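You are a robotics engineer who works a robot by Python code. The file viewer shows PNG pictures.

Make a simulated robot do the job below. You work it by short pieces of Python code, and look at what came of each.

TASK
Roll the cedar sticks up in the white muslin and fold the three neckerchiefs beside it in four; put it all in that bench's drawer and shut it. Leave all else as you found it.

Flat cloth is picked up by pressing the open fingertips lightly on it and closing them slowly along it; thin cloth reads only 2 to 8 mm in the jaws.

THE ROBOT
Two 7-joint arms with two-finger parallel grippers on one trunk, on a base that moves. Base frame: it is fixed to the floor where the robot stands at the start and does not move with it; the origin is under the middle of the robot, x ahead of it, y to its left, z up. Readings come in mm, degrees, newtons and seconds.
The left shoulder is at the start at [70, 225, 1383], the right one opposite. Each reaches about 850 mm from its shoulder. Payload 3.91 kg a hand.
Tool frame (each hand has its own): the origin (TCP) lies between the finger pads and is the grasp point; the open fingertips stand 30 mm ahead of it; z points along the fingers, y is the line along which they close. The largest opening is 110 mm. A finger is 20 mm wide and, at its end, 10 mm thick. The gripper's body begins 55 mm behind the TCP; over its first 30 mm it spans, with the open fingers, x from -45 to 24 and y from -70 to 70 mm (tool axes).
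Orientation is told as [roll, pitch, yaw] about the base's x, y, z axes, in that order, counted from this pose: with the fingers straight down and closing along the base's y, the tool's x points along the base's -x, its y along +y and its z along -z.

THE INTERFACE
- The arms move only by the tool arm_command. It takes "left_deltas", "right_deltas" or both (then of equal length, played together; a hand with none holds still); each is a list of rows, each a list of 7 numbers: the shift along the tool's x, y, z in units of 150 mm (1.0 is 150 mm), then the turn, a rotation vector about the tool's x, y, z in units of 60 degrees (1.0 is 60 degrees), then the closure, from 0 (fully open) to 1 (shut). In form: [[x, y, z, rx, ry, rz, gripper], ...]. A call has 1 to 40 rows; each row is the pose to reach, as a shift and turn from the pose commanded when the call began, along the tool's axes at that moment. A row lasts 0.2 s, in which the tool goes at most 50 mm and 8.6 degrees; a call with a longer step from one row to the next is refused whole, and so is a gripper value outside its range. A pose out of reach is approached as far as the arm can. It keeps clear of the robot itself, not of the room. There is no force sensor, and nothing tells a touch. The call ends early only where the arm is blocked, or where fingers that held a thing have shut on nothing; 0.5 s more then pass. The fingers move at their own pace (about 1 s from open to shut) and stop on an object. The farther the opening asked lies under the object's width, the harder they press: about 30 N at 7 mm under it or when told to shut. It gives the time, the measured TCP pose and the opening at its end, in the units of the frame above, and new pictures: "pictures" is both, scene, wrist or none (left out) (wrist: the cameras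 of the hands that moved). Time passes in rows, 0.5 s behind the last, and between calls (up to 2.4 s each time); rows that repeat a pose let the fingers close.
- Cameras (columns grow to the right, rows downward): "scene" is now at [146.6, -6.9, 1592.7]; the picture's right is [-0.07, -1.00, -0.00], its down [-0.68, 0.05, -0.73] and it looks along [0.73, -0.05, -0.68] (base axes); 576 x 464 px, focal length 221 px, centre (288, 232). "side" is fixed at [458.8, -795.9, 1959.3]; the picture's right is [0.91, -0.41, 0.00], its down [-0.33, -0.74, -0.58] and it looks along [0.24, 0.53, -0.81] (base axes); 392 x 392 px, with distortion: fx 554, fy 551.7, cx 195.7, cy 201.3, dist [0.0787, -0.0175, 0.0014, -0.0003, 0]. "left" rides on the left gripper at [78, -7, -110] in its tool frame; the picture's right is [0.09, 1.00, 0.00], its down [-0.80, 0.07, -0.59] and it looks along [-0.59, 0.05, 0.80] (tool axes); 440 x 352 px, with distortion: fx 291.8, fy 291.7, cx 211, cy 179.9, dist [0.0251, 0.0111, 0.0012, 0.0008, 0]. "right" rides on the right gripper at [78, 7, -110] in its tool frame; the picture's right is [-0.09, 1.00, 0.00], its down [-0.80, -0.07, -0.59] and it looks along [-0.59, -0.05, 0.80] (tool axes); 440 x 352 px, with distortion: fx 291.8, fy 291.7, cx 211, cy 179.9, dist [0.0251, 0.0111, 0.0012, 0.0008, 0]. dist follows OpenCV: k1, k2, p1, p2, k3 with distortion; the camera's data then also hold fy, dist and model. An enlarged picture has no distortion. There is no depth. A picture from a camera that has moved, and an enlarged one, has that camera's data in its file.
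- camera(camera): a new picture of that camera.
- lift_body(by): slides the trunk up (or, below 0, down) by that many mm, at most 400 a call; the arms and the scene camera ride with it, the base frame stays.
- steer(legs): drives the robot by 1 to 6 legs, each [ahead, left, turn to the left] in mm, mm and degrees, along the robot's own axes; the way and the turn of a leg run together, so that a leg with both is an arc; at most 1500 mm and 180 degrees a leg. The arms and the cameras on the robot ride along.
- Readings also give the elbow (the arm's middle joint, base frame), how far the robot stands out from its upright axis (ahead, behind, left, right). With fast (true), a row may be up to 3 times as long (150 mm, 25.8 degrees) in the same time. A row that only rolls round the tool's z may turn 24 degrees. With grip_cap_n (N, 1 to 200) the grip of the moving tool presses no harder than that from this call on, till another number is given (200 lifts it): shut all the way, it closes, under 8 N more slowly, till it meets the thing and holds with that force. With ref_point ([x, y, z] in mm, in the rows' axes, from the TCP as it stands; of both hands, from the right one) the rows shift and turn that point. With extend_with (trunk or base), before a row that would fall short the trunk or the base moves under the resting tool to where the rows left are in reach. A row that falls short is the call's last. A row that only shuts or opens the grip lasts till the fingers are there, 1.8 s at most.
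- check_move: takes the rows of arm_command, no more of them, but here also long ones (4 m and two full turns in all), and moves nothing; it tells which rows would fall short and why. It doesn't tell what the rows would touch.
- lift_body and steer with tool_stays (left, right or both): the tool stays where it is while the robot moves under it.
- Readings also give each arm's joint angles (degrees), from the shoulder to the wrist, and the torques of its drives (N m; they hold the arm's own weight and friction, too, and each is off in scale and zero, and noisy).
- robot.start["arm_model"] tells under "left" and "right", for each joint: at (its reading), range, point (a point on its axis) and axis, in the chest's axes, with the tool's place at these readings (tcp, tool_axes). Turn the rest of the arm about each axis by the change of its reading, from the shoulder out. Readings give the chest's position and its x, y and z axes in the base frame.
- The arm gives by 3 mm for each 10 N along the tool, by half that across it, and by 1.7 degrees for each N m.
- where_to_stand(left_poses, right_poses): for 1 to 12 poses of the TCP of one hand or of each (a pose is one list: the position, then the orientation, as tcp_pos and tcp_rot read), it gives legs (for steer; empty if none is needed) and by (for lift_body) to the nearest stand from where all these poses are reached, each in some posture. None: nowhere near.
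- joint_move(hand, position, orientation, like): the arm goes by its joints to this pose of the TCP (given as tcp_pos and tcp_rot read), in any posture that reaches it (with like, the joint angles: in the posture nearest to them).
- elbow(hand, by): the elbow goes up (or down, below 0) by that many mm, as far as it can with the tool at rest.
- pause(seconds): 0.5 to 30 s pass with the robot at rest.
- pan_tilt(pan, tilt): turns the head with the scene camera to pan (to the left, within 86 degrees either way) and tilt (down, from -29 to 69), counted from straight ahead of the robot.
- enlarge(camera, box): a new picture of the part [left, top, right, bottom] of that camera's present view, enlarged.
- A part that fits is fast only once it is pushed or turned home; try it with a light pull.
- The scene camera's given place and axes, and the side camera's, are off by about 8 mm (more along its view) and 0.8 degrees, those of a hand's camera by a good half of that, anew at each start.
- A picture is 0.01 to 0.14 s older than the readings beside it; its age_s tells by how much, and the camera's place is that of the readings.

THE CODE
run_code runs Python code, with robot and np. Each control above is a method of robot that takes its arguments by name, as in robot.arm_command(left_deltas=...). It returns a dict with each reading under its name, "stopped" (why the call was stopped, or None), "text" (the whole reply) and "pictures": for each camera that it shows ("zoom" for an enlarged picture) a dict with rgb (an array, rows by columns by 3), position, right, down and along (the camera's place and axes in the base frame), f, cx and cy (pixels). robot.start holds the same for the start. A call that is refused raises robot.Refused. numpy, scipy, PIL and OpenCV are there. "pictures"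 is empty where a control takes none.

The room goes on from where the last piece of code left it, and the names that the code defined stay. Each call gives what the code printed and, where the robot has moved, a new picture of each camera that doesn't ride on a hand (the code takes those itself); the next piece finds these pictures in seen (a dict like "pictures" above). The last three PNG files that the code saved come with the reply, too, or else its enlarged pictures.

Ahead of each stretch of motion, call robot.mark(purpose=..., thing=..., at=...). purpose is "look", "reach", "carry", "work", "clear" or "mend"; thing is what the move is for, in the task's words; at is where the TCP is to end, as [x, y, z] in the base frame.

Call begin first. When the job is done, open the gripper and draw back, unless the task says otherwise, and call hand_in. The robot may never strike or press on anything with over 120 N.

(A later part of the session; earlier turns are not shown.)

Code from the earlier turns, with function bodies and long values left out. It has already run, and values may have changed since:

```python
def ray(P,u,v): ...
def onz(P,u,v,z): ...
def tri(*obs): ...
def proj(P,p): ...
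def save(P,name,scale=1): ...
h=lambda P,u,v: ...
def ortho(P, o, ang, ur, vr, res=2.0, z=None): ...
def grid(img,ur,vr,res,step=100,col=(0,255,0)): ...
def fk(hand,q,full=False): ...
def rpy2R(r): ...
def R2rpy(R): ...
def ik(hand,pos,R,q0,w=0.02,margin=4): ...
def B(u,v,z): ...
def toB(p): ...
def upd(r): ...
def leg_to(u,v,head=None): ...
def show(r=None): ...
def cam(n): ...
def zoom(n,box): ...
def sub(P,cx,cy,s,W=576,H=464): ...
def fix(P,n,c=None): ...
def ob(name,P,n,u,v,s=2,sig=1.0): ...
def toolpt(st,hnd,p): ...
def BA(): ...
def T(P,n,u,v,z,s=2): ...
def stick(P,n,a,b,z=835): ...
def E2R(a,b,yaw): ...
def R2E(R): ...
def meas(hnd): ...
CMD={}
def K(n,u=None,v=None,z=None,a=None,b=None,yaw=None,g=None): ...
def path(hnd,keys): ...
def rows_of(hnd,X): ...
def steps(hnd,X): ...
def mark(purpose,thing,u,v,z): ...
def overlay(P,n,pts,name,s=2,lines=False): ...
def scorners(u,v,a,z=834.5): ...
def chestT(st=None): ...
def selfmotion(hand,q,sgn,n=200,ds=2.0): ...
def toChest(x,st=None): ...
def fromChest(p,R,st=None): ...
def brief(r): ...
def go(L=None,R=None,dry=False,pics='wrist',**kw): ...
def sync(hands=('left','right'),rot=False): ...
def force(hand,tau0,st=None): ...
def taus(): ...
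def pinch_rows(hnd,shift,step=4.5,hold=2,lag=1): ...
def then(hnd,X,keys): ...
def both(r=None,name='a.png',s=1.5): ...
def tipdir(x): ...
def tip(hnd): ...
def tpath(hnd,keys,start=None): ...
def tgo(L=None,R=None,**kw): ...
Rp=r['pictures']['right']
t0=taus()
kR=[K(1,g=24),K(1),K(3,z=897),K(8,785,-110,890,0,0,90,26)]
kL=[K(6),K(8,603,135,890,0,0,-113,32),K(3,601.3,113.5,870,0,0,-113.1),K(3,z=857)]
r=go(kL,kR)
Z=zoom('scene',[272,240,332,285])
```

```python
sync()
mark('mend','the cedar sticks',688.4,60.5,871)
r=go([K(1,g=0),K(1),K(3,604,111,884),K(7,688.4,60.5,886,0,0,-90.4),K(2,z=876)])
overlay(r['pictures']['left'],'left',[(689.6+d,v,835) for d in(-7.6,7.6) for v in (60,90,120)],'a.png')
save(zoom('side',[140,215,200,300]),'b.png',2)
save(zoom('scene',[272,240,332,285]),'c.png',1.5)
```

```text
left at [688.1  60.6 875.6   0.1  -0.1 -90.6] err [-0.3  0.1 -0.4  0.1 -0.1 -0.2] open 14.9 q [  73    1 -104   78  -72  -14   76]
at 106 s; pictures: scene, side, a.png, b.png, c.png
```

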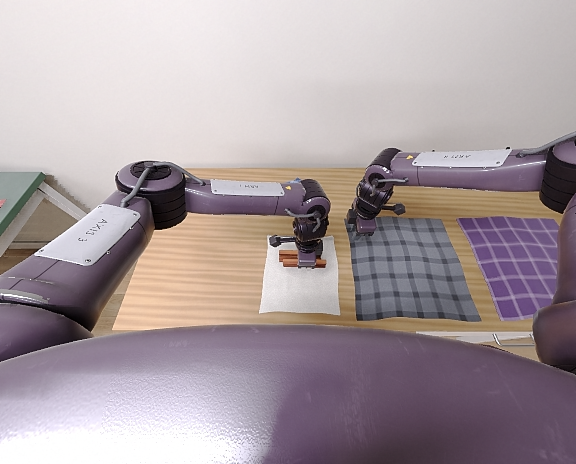

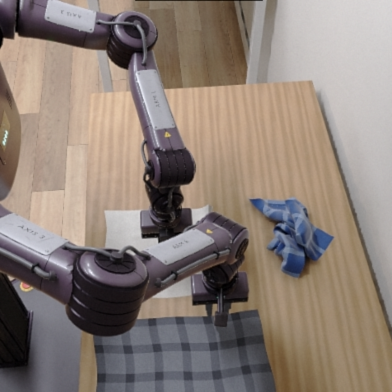

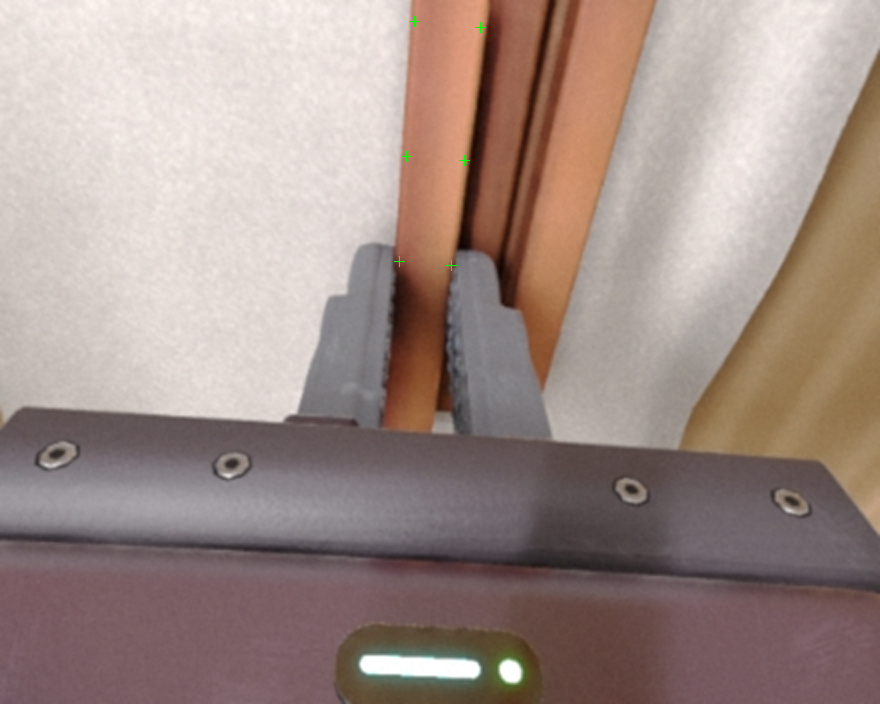

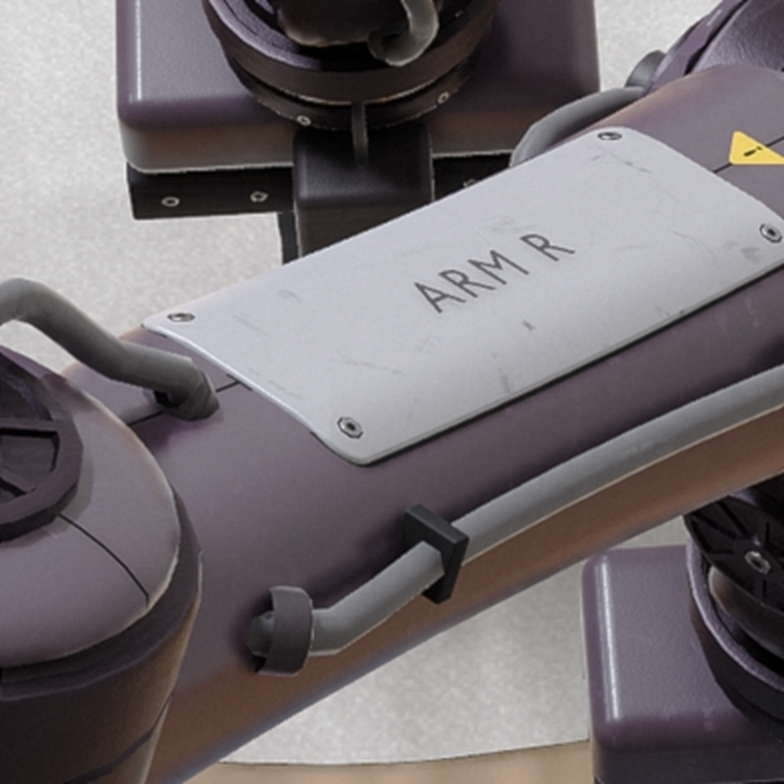

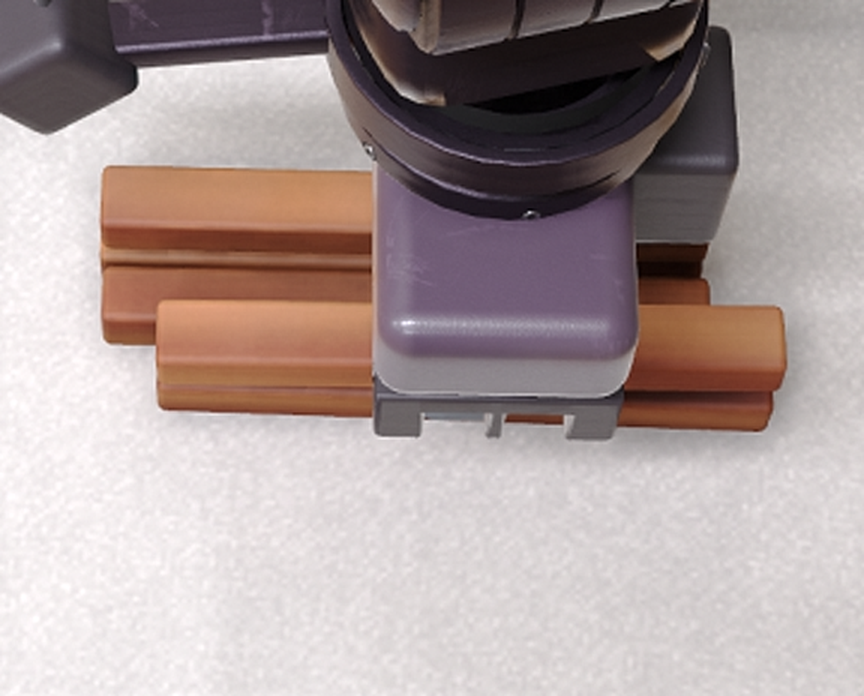

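```python
Z=zoom('scene',[272,240,332,285]); save(Z,'c.png',2)
for nm,a,b,z in [('C bottom near',(163,409),(766,430),821.3),('E bottom near',(163,388),(778,393),839.7),('E top far',(162,300),(780,308),852.9),('D top far',(108,166),(372,171),847.7),('B top far',(108,267),(704,279),836.6)]:
    print(nm,T(Z,'scene',*a,z,1.5),T(Z,'scene',*b,z,1.5))
save(zoom('left',[150,0,350,160]),'a.png',2)
```

```text
C bottom near [682.7 129.5 821.3] [679.2  -9.2 821.3]
E bottom near [680.4 129.  839.7] [680.8  -9.5 839.7]
E top far [696.1 129.4 852.9] [695.7  -9.1 852.9]
D top far [731.9 142.9 847.7] [731.3  81.7 847.7]
B top far [711.4 142.6 836.6] [710.    5.  836.6]
at 106 s; pictures: c.png, a.png
```

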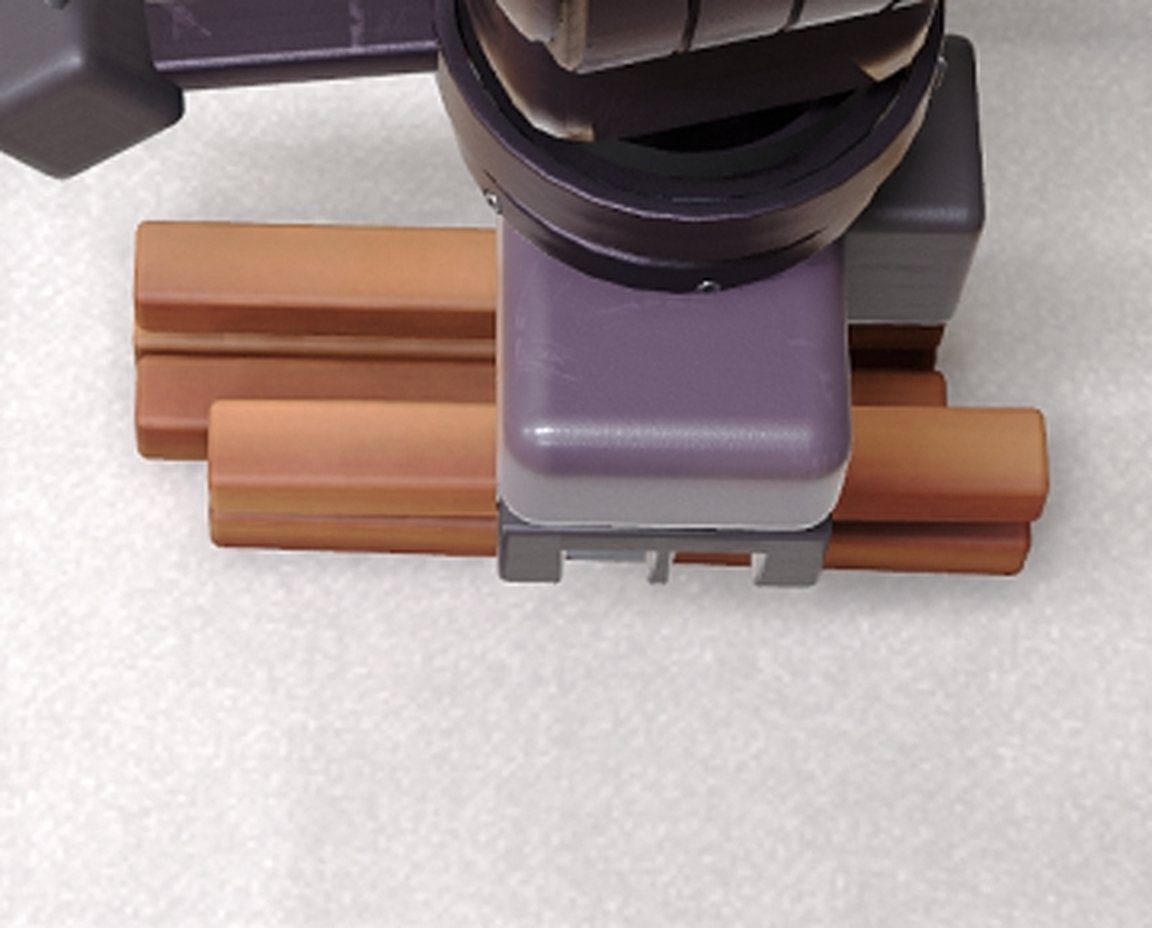

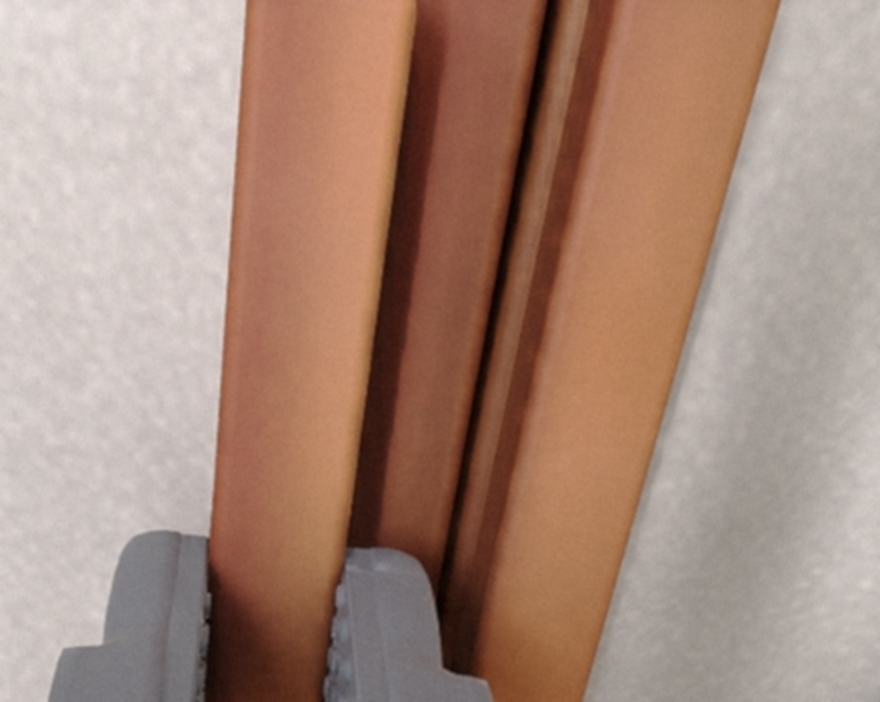

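```python
sync(); t0=taus()
r=go([K(3,687.3,60.5,870.3,0,0,-92.0)],pics=None); print(force('left',t0['left']))
kL=[K(1,g=23),K(1),K(3,z=900),K(6,780,155,893,0,0,-90,26),K(4,792,165,866)]
kR=[K(6),K(5,791,-40,882),K(4,792,-26,866,0,0,90,26)]
mark('reach','the white muslin',792,165,866)
r=go(kL,kR)
Lp=r['pictures']['left'];Rp=r['pictures']['right']
overlay(Lp,'left',[(u,v,821) for v in(165,190) for u in(780,790,800,810)],'a.png'); overlay(Rp,'right',[(u,v,821) for v in(-26,-48) for u in(780,790,800,810)],'b.png')
Z=zoom('scene',[245,205,355,325]); save(Z,'c.png',2)
```

```text
left at [687.7  60.2 871.3   0.3  -0.1 -92. ] err [ 0.4 -0.3  1.   0.3 -0.1  0. ] open 14.9 q [  74    1 -106   78  -71  -12   75]
[-0.4 -0.   1.6]
left at [792.8 165.1 866.    0.1   0.3 -90.4] err [ 0.8  0.1  0.   0.1  0.3 -0.4] open 25.7 q [  77   11 -108   66  -66   -4   56]
right at [791.7 -25.3 865.7  -0.2   0.2  89.9] err [-0.3  0.7 -0.3 -0.2  0.2 -0.1] open 23.8 q [  86   22 -122   78  -56    2   58]
at 110 s; pictures: scene, side, a.png, b.png, c.png
```

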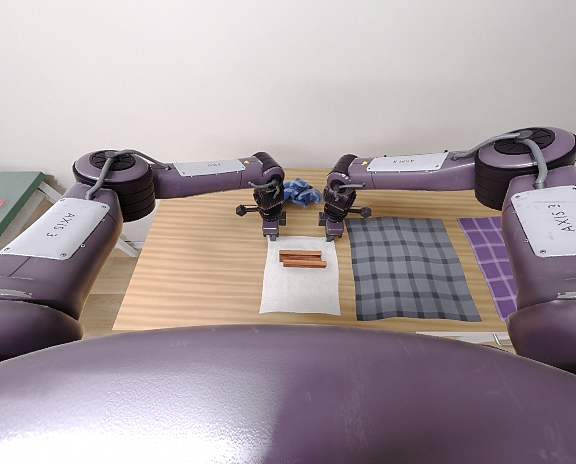

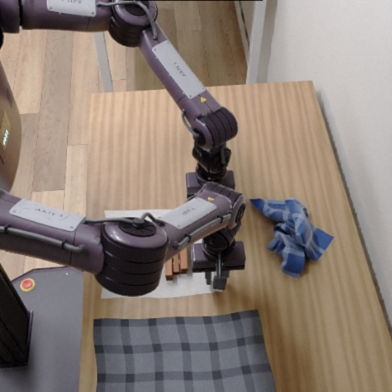

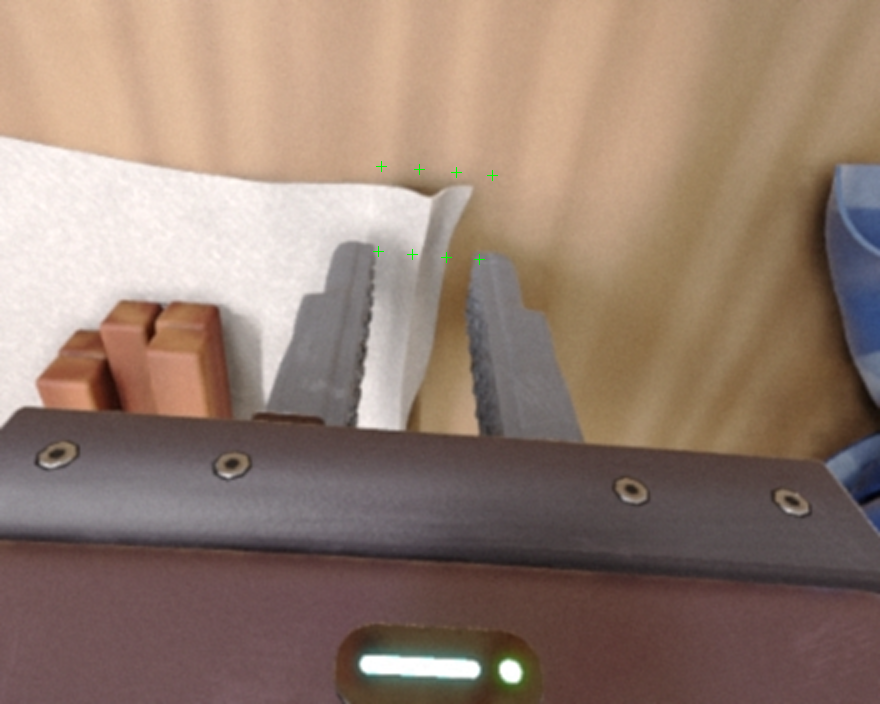

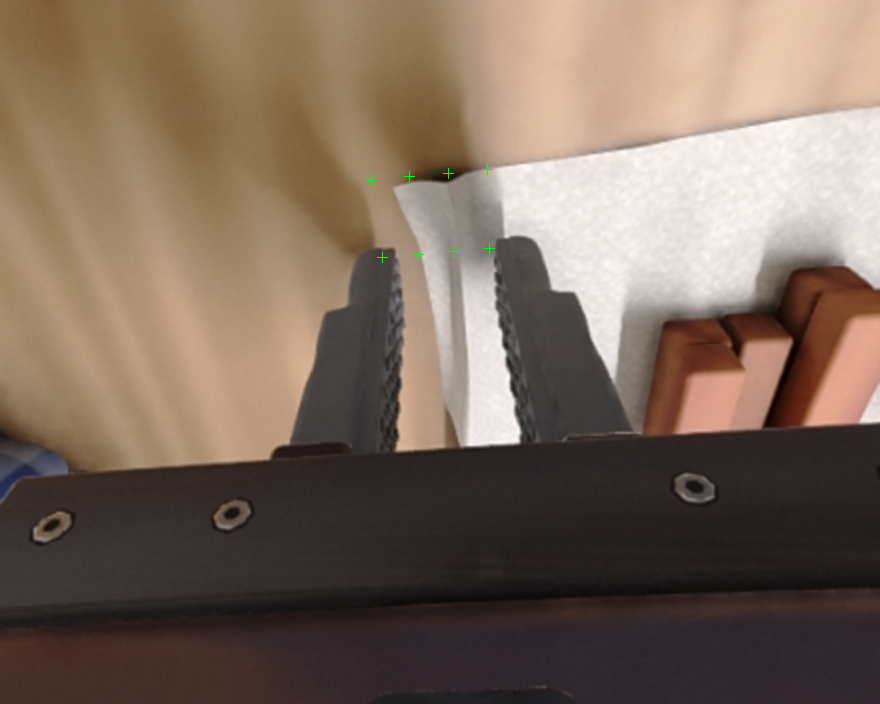

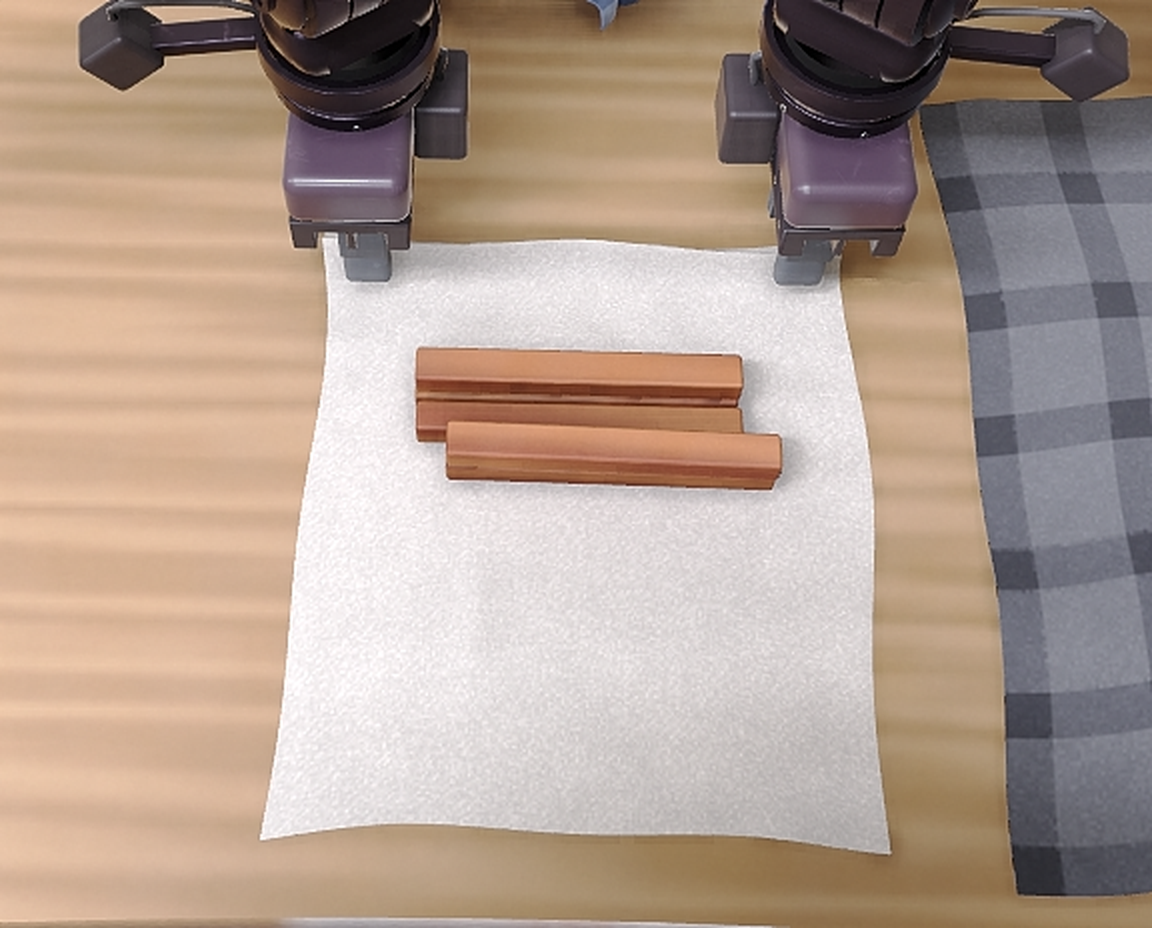

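```python
sync()
def flapA(h,yaw):
    X=path(h,[K(3,793.5,z=849.7,a=0,b=0,yaw=yaw)])
    c=CMD[h]; CMD[h]=X[-1].copy(); Y=pinch_rows(h,(-10.5,0),step=5,lag=0); CMD[h]=c
    X=np.vstack([X,Y])
    Y=tpath(h,[K(3,775,z=841,b=-5),K(3,756,z=863,b=-15),K(3,732,z=872,b=-27),K(3,712,z=864,b=-38),K(3,703,z=853,b=-43),K(1,g=24),K(1),K(5,660,z=885,b=-40)],X[-1])
    return np.vstack([X,Y])
XL,XR=flapA('left',-90),flapA('right',90)
go(XL,XR,dry=True)
mark('work','the white muslin',682,165,875)
r=go(XL,XR); both(r,'a.png')
save(zoom('scene',[245,205,355,325]),'b.png',1.5); save(zoom('side',[110,190,240,310]),'c.png',2)
```

```text
33 rows {'left': (np.float64(15.8), np.float64(4.1)), 'right': (np.float64(15.8), np.float64(4.1))}
every row is in reach
left at [639.4 164.8 907.8  -0.2 -40.1 -90.4] err [-1.3 -0.3 -0.2 -0.2 -0.1 -0.4] open 24.4 q [ 51  27 -96 117 -75 -82  80]
right at [640.3 -25.6 908.4   0.3 -40.2  90.3] err [-0.4 -0.4  0.4  0.3 -0.2  0.3] open 24.1 q [  83   41 -137  129  -18  -72   52]
at 119 s; pictures: scene, side, a.png, b.png, c.png
```

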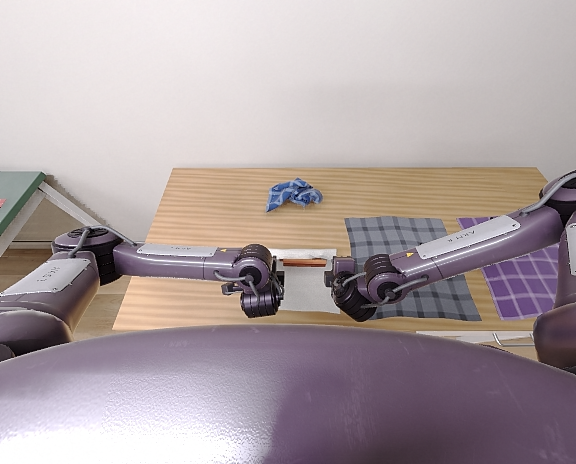

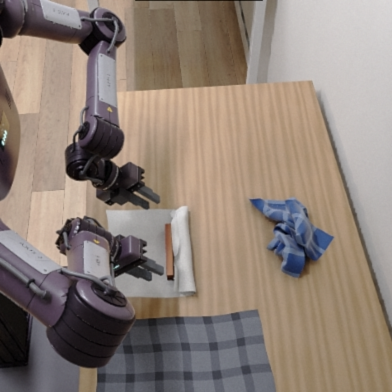

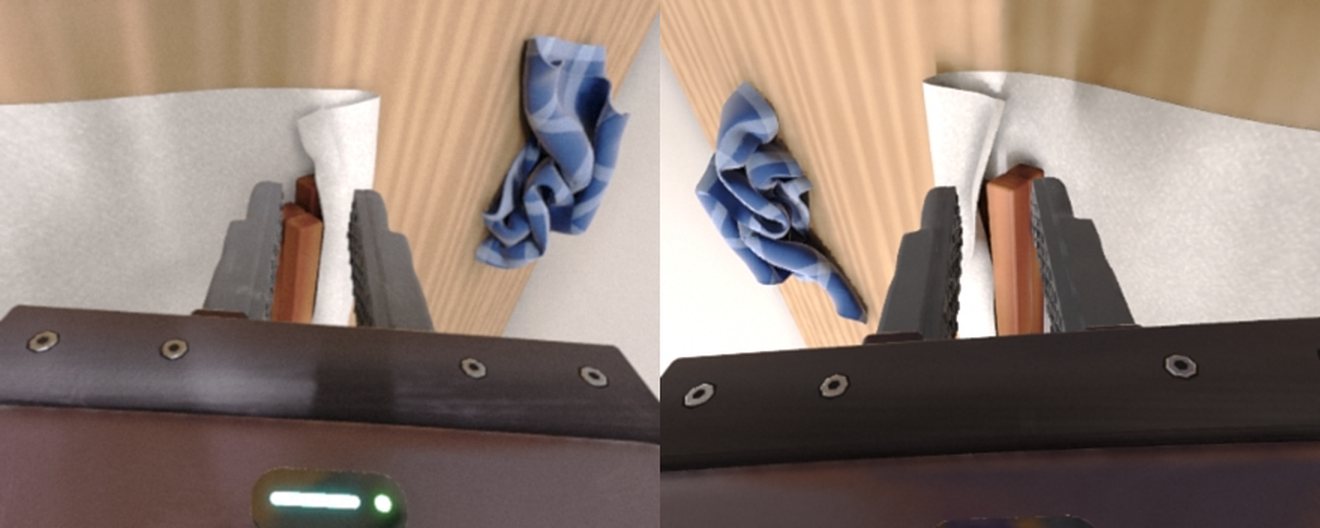

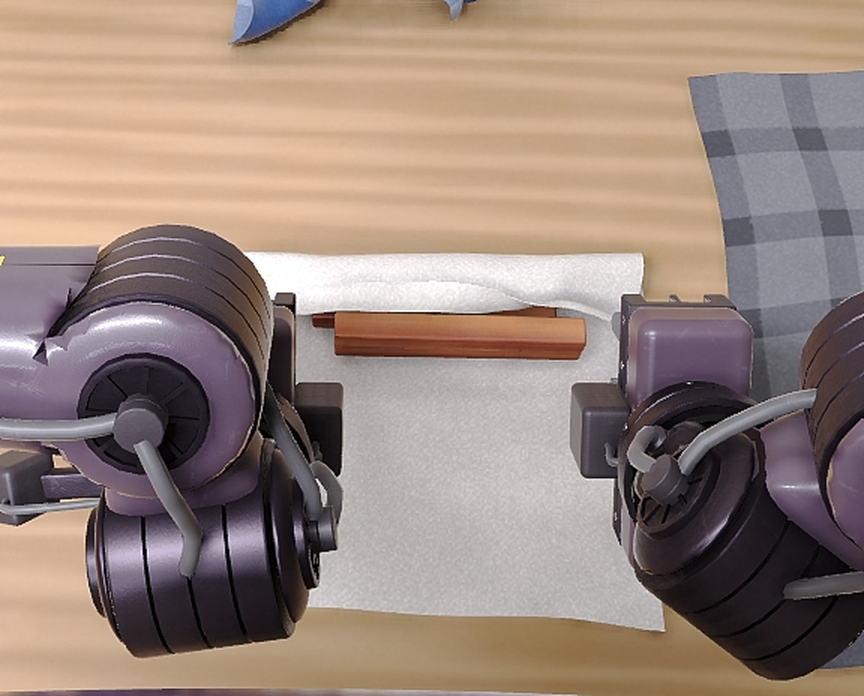

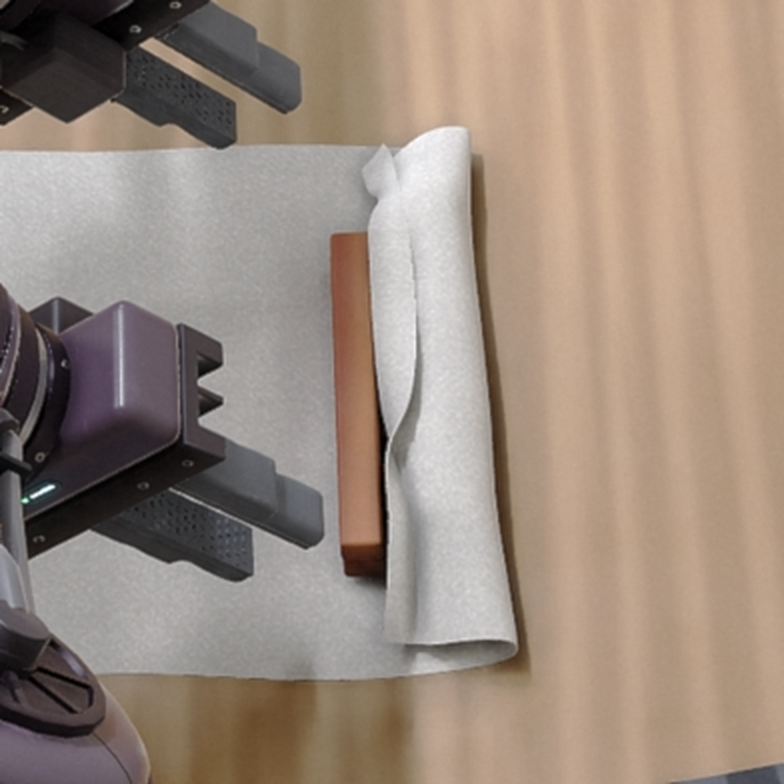

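```python
Zs1=zoom('side',[150,203,215,305]); save(Zs1,'a.png',2.5)
Zc2=zoom('scene',[270,240,340,280]); save(Zc2,'b.png',2)
ZL=zoom('left',[160,40,290,170]); ZR=zoom('right',[150,30,280,160]); save(np.hstack([ZL['rgb'],ZR['rgb']]),'c.png',1.5)
```

```text
at 119 s; pictures: a.png, b.png, c.png
```

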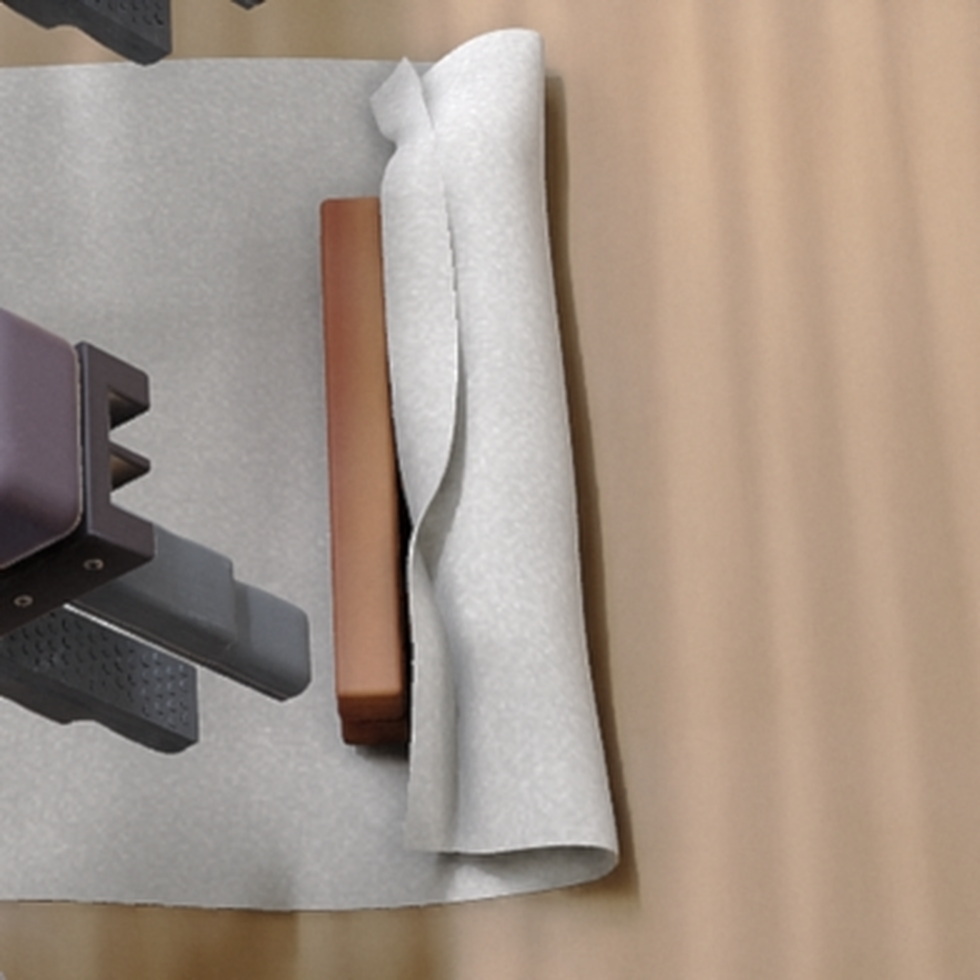

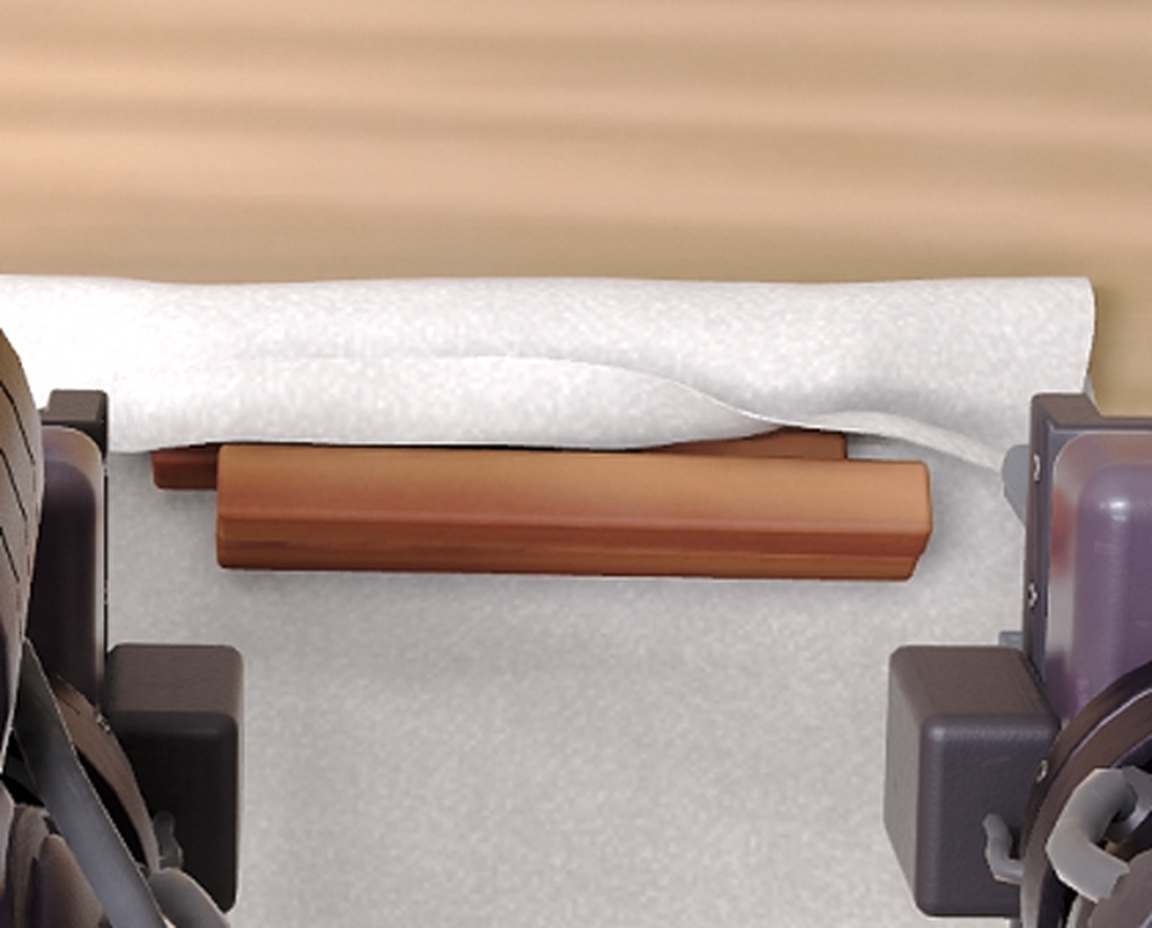

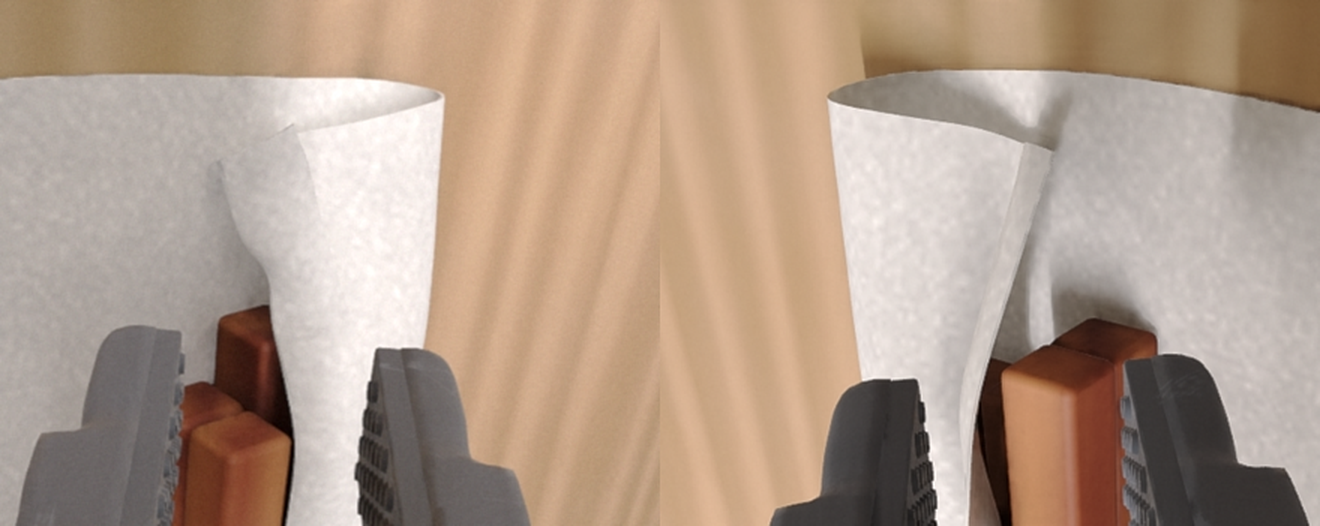

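```python
sync()
for nm,p,z in [('bulge',(560,280),845),('hem edge',(450,357),853),('fold',(450,443),850),('E near top',(560,524),848.3),('C near bottom',(560,574),821.3)]: print(nm,T(Zc2,'scene',*p,z))
def brush(v,a,v2,yaw): return [K(4,700,(v+v2)/2,892,a/2,-22,yaw,0),K(4,740,v,873,a,-3,yaw),K(3,738,v,853.2,a,0),K(7,678,v,852.5,a,0),K(2,660,v,852.5),K(7,575,v2,850,0,0,yaw,20),K(3,560,v2,836)]
kL=brush(108,-10,165,-90); kR=brush(12,10,-26,90)
tgo(kL,kR,dry=True)
```

```text
bulge [736.7  61.5 845. ]
hem edge [715.3  84.3 853. ]
fold [698.   84.4 850. ]
E near top [681.8  63.  848.3]
C near bottom [682.4  61.4 821.3]
30 rows {'left': (np.float64(18.7), np.float64(6.1)), 'right': (np.float64(17.4), np.float64(6.1))}
every row is in reach
at 119 s; pictures: scene, side
```

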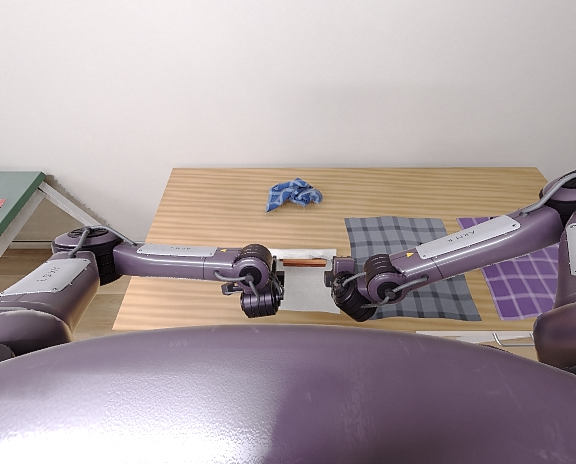

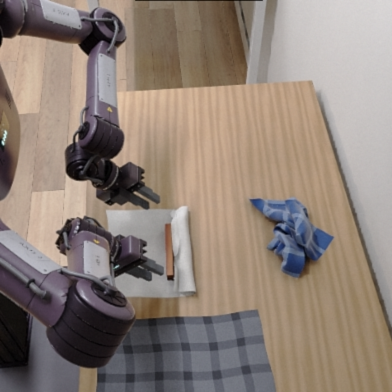

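```python
mark('work','the white muslin',560,165,866)
r=tgo(kL,kR); both(r,'a.png')
save(zoom('scene',[245,205,355,325]),'b.png',1.5); save(zoom('side',[110,190,240,310]),'c.png',2)
```

```text
left at [560.9 164.7 865.4  -0.1   0.2 -89.9] err [ 0.9 -0.3 -0.6 -0.1  0.2  0.1] open 19.1 q [  70   22 -110  112  -70  -28   89]
right at [560.  -26.7 866.1   0.2   0.1  90. ] err [ 0.  -0.7  0.1  0.2  0.1 -0. ] open 19.1 q [  63   44 -105  121  -70  -33   73]
at 126 s; pictures: scene, side, a.png, b.png, c.png
```

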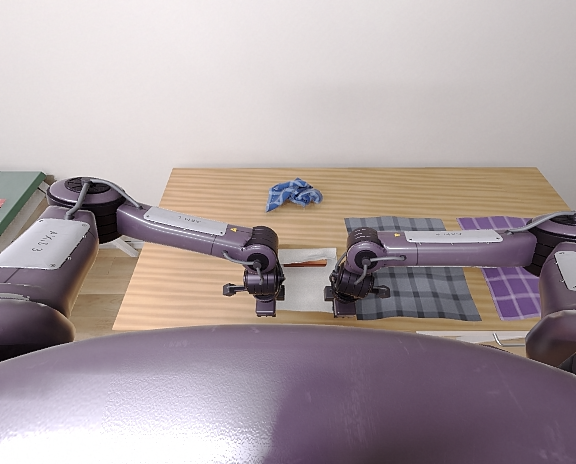

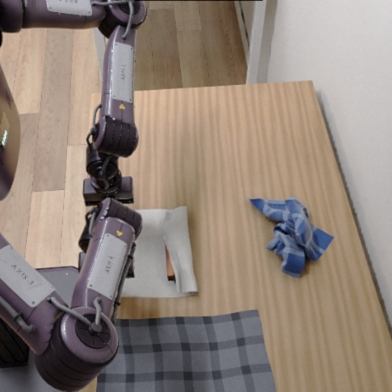

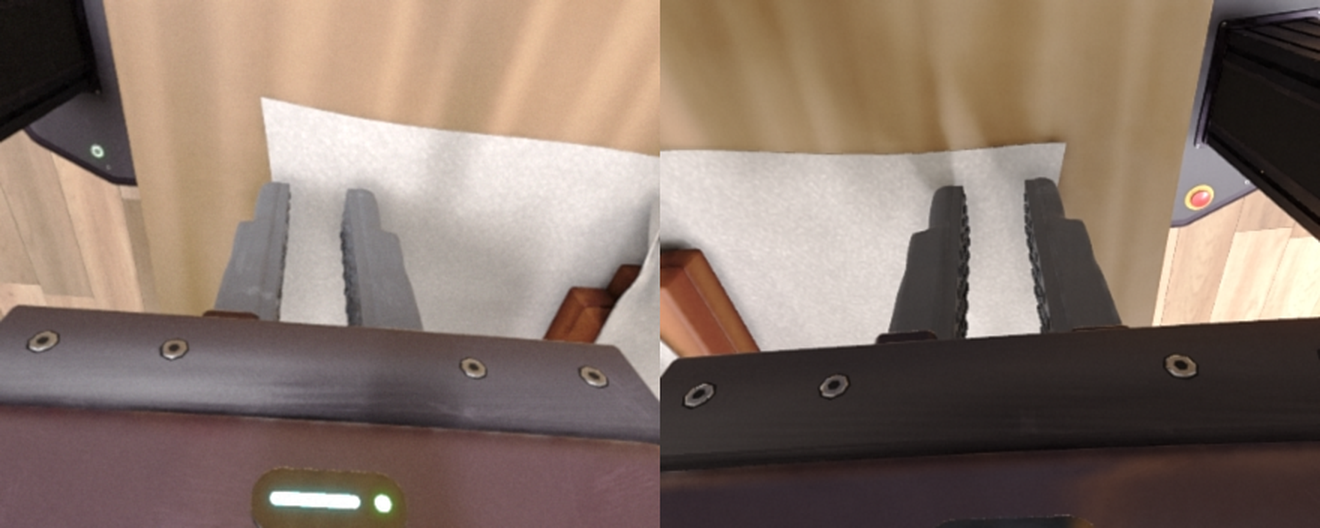

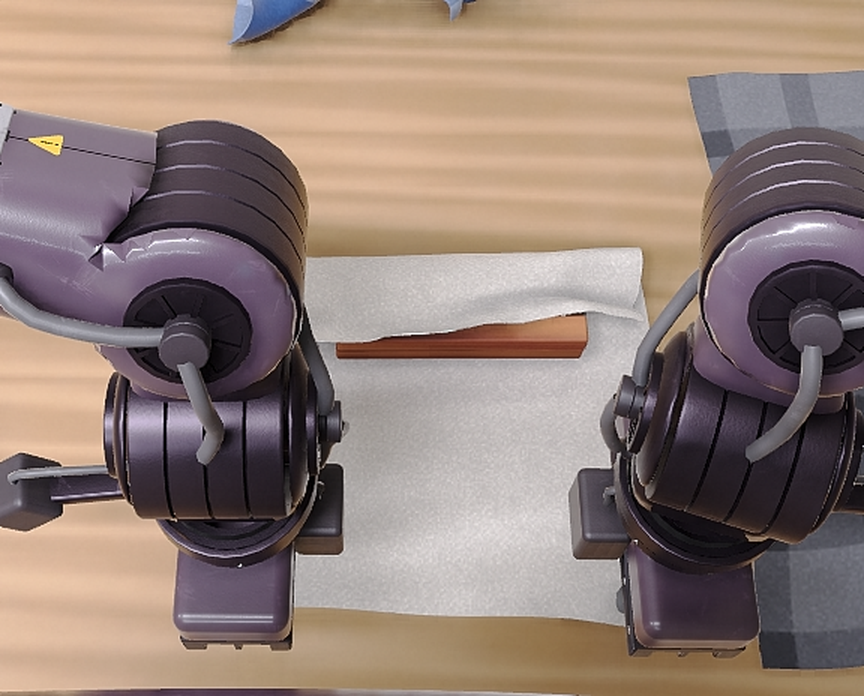

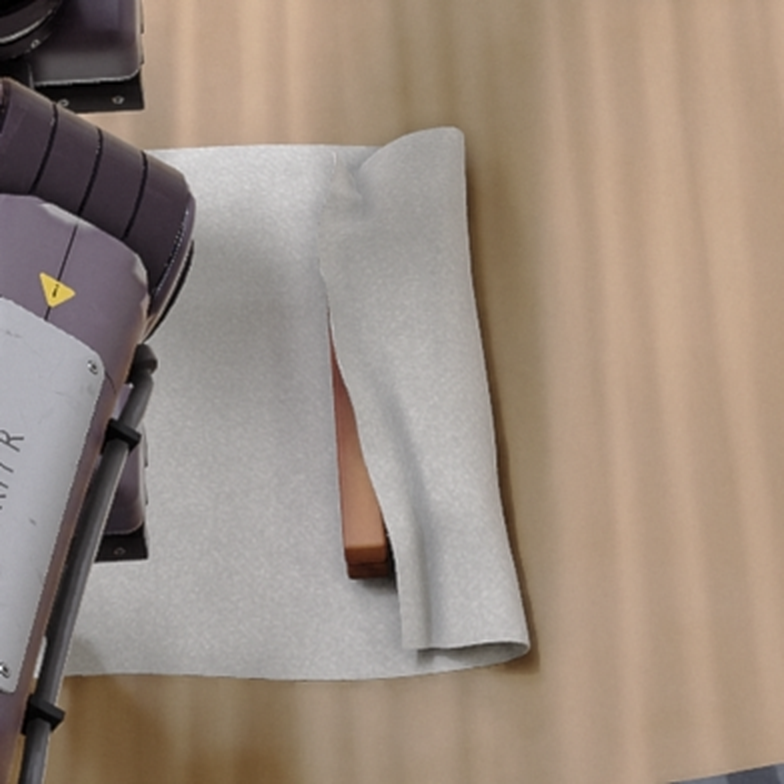

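```python
Zs1=zoom('side',[155,245,210,300]); save(Zs1,'a.png',2.5)
Zc2=zoom('scene',[295,240,345,275]); save(Zc2,'b.png',2)
Zc3=zoom('scene',[245,205,355,325]); print(T(Zc3,'scene',450,612,821,1.5),T(Zc3,'scene',330,608,821,1.5),T(Zc3,'scene',600,622,821,1.5))
Lp=cam('left');Rp=cam('right')
print(T(Lp,'left',262,98,821,1.5),T(Lp,'left',272,180,821,1.5),T(Rp,'right',1065-660,143,821,1.5),T(Rp,'right',1060-660,182,821,1.5))
save(zoom('right',[0,110,130,240]),'c.png',2)
```

```text
[542.6  67.4 821. ] [543.7 129.4 821. ] [538.6  -9.7 821. ]
[539.4 197.9 821. ] [543.8 167.8 821. ] [534.7 -42.1 821. ] [536.1 -27.4 821. ]
at 126 s; pictures: a.png, b.png, c.png
```

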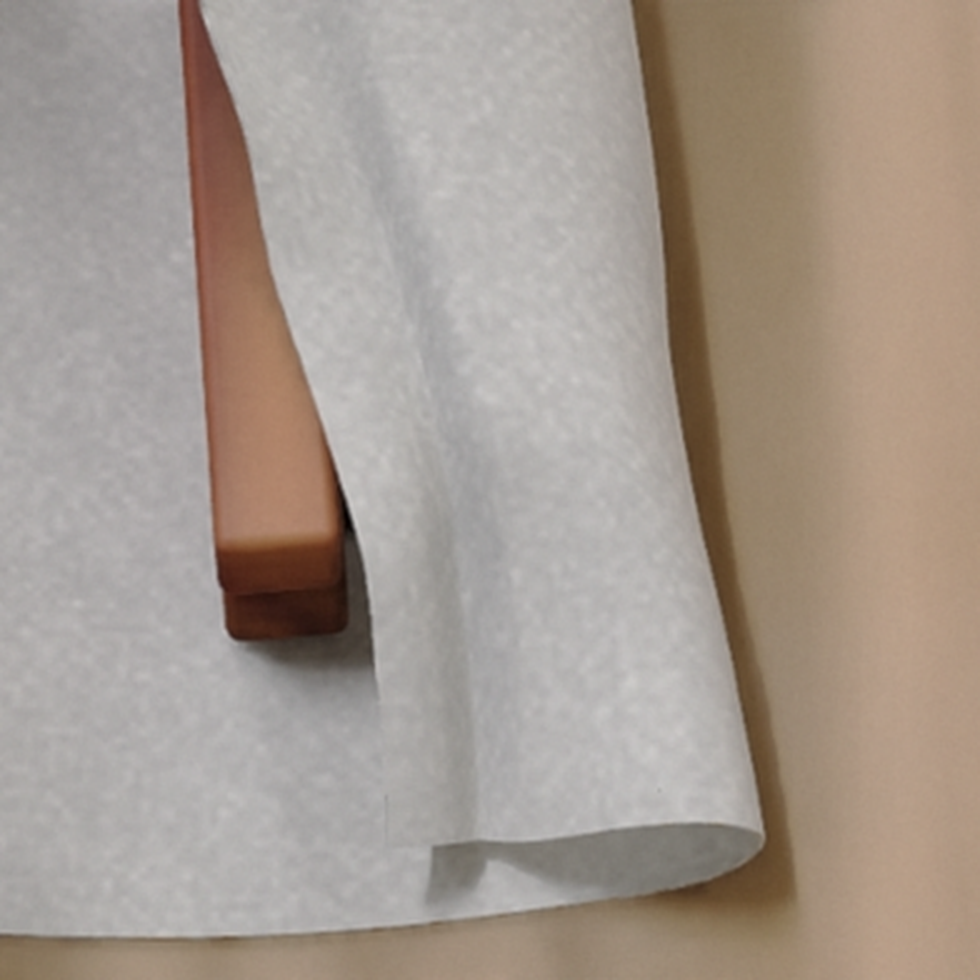

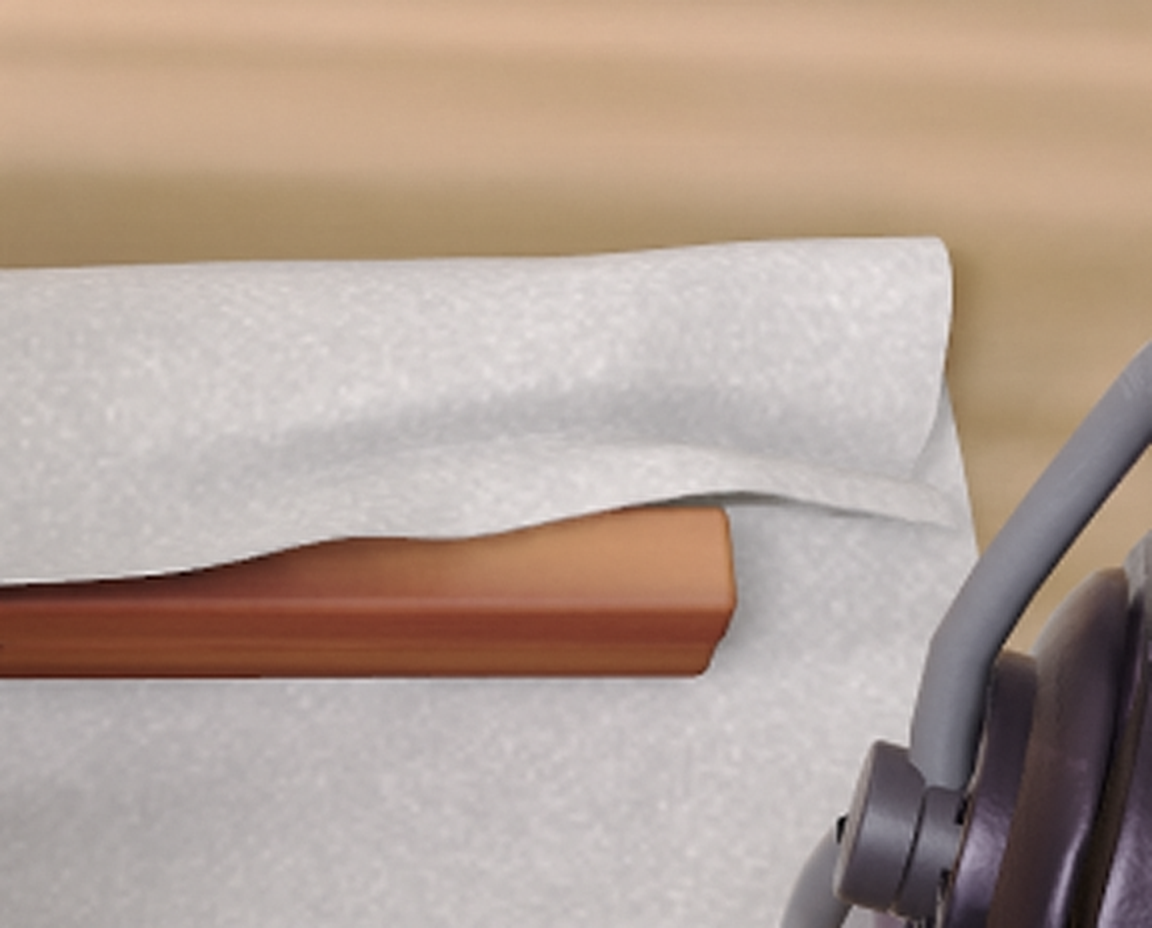

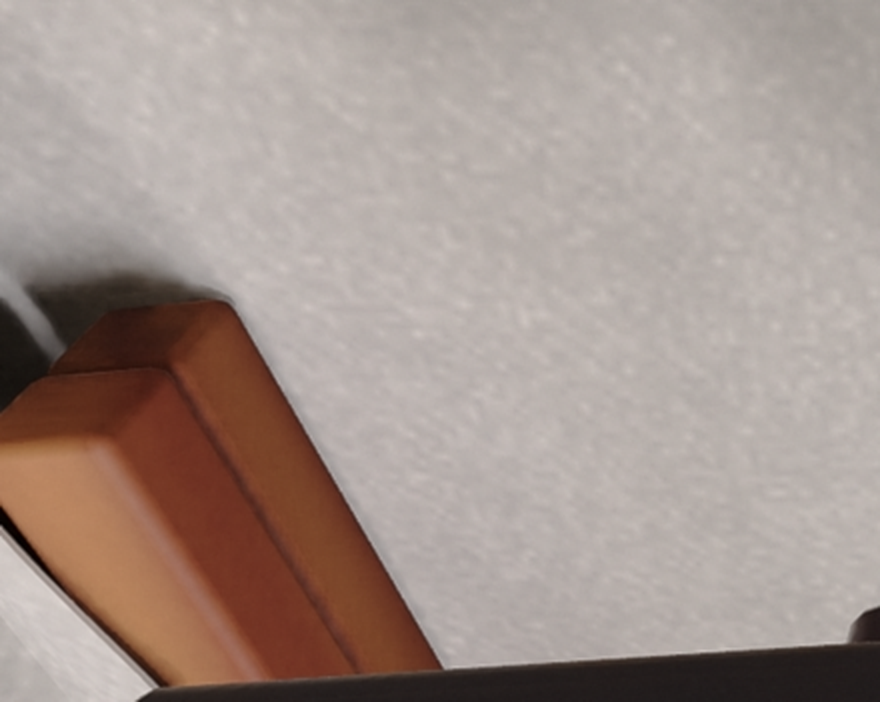

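```python
def epi(P1,n1,p1,s1,P2,n2,poly,s2):
    best=None
    for a,b in zip(poly[:-1],poly[1:]):
        for t in np.linspace(0,1,25):
            q=np.array(a)*(1-t)+np.array(b)*t
            p,e=tri((fix(P1,n1),p1[0]/s1,p1[1]/s1),(fix(P2,n2),q[0]/s2,q[1]/s2))
            if best is None or e[0]<best[1]: best=(toB(p),round(e[0],1))
    return best
poly=[(200,10),(245,130),(272,280),(320,420),(360,540),(378,680),(388,842)]
for p in [(500,533),(730,492),(830,505),(952,523)]: print(epi(Zc2,'scene',p,2,Zs1,'side',poly,2.5))
print(toB(tri((fix(Zc2,'scene'),952/2,523/2),(fix(Zs1,'side'),388/2.5,842/2.5))[0]), toB(tri((fix(Zc2,'scene'),730/2,600/2),(fix(Zs1,'side'),218/2.5,540/2.5))[0]))
```

```text
(array([692.4,  21.9, 850.5]), 0.1)
(array([700.8, -11.5, 846.6]), 0.0)
(array([702.1, -26.9, 839.6]), 0.1)
(array([702. , -45.1, 834.4]), 0.1)
[702.4 -45.8 832.5] [683.2 -10.1 848.4]
at 126 s; pictures: none, as the robot has not moved
```

```python
sync()
kR=[K(8,680,-27,868,0,-38,90,22),K(4,709,-27,838,0,-40),K(1,g=0),K(1),K(4,687,-27,847),K(1,g=18),K(1),K(3,668,-27,864,0,-37),K(7,570,-26,850,0,-3,90,19),K(3,552,-24,830,0,0)]
tgo(None,kR,dry=True)
mark('work','the white muslin',552,-24,860)
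r=tgo(None,kR)
save(zoom('scene',[245,205,355,325]),'b.png',1.5); save(zoom('side',[110,190,240,310]),'c.png',2)
```

```text
33 rows {'right': (np.float64(17.7), np.float64(6.8))}
every row is in reach
right at [551.5 -23.9 859.9  -0.    0.   89.9] err [-0.5  0.1 -0.1 -0.  -0.  -0.1] open 17.8 q [  59   44 -102  120  -70  -36   72]
at 134 s; pictures: scene, side, b.png, c.png
```

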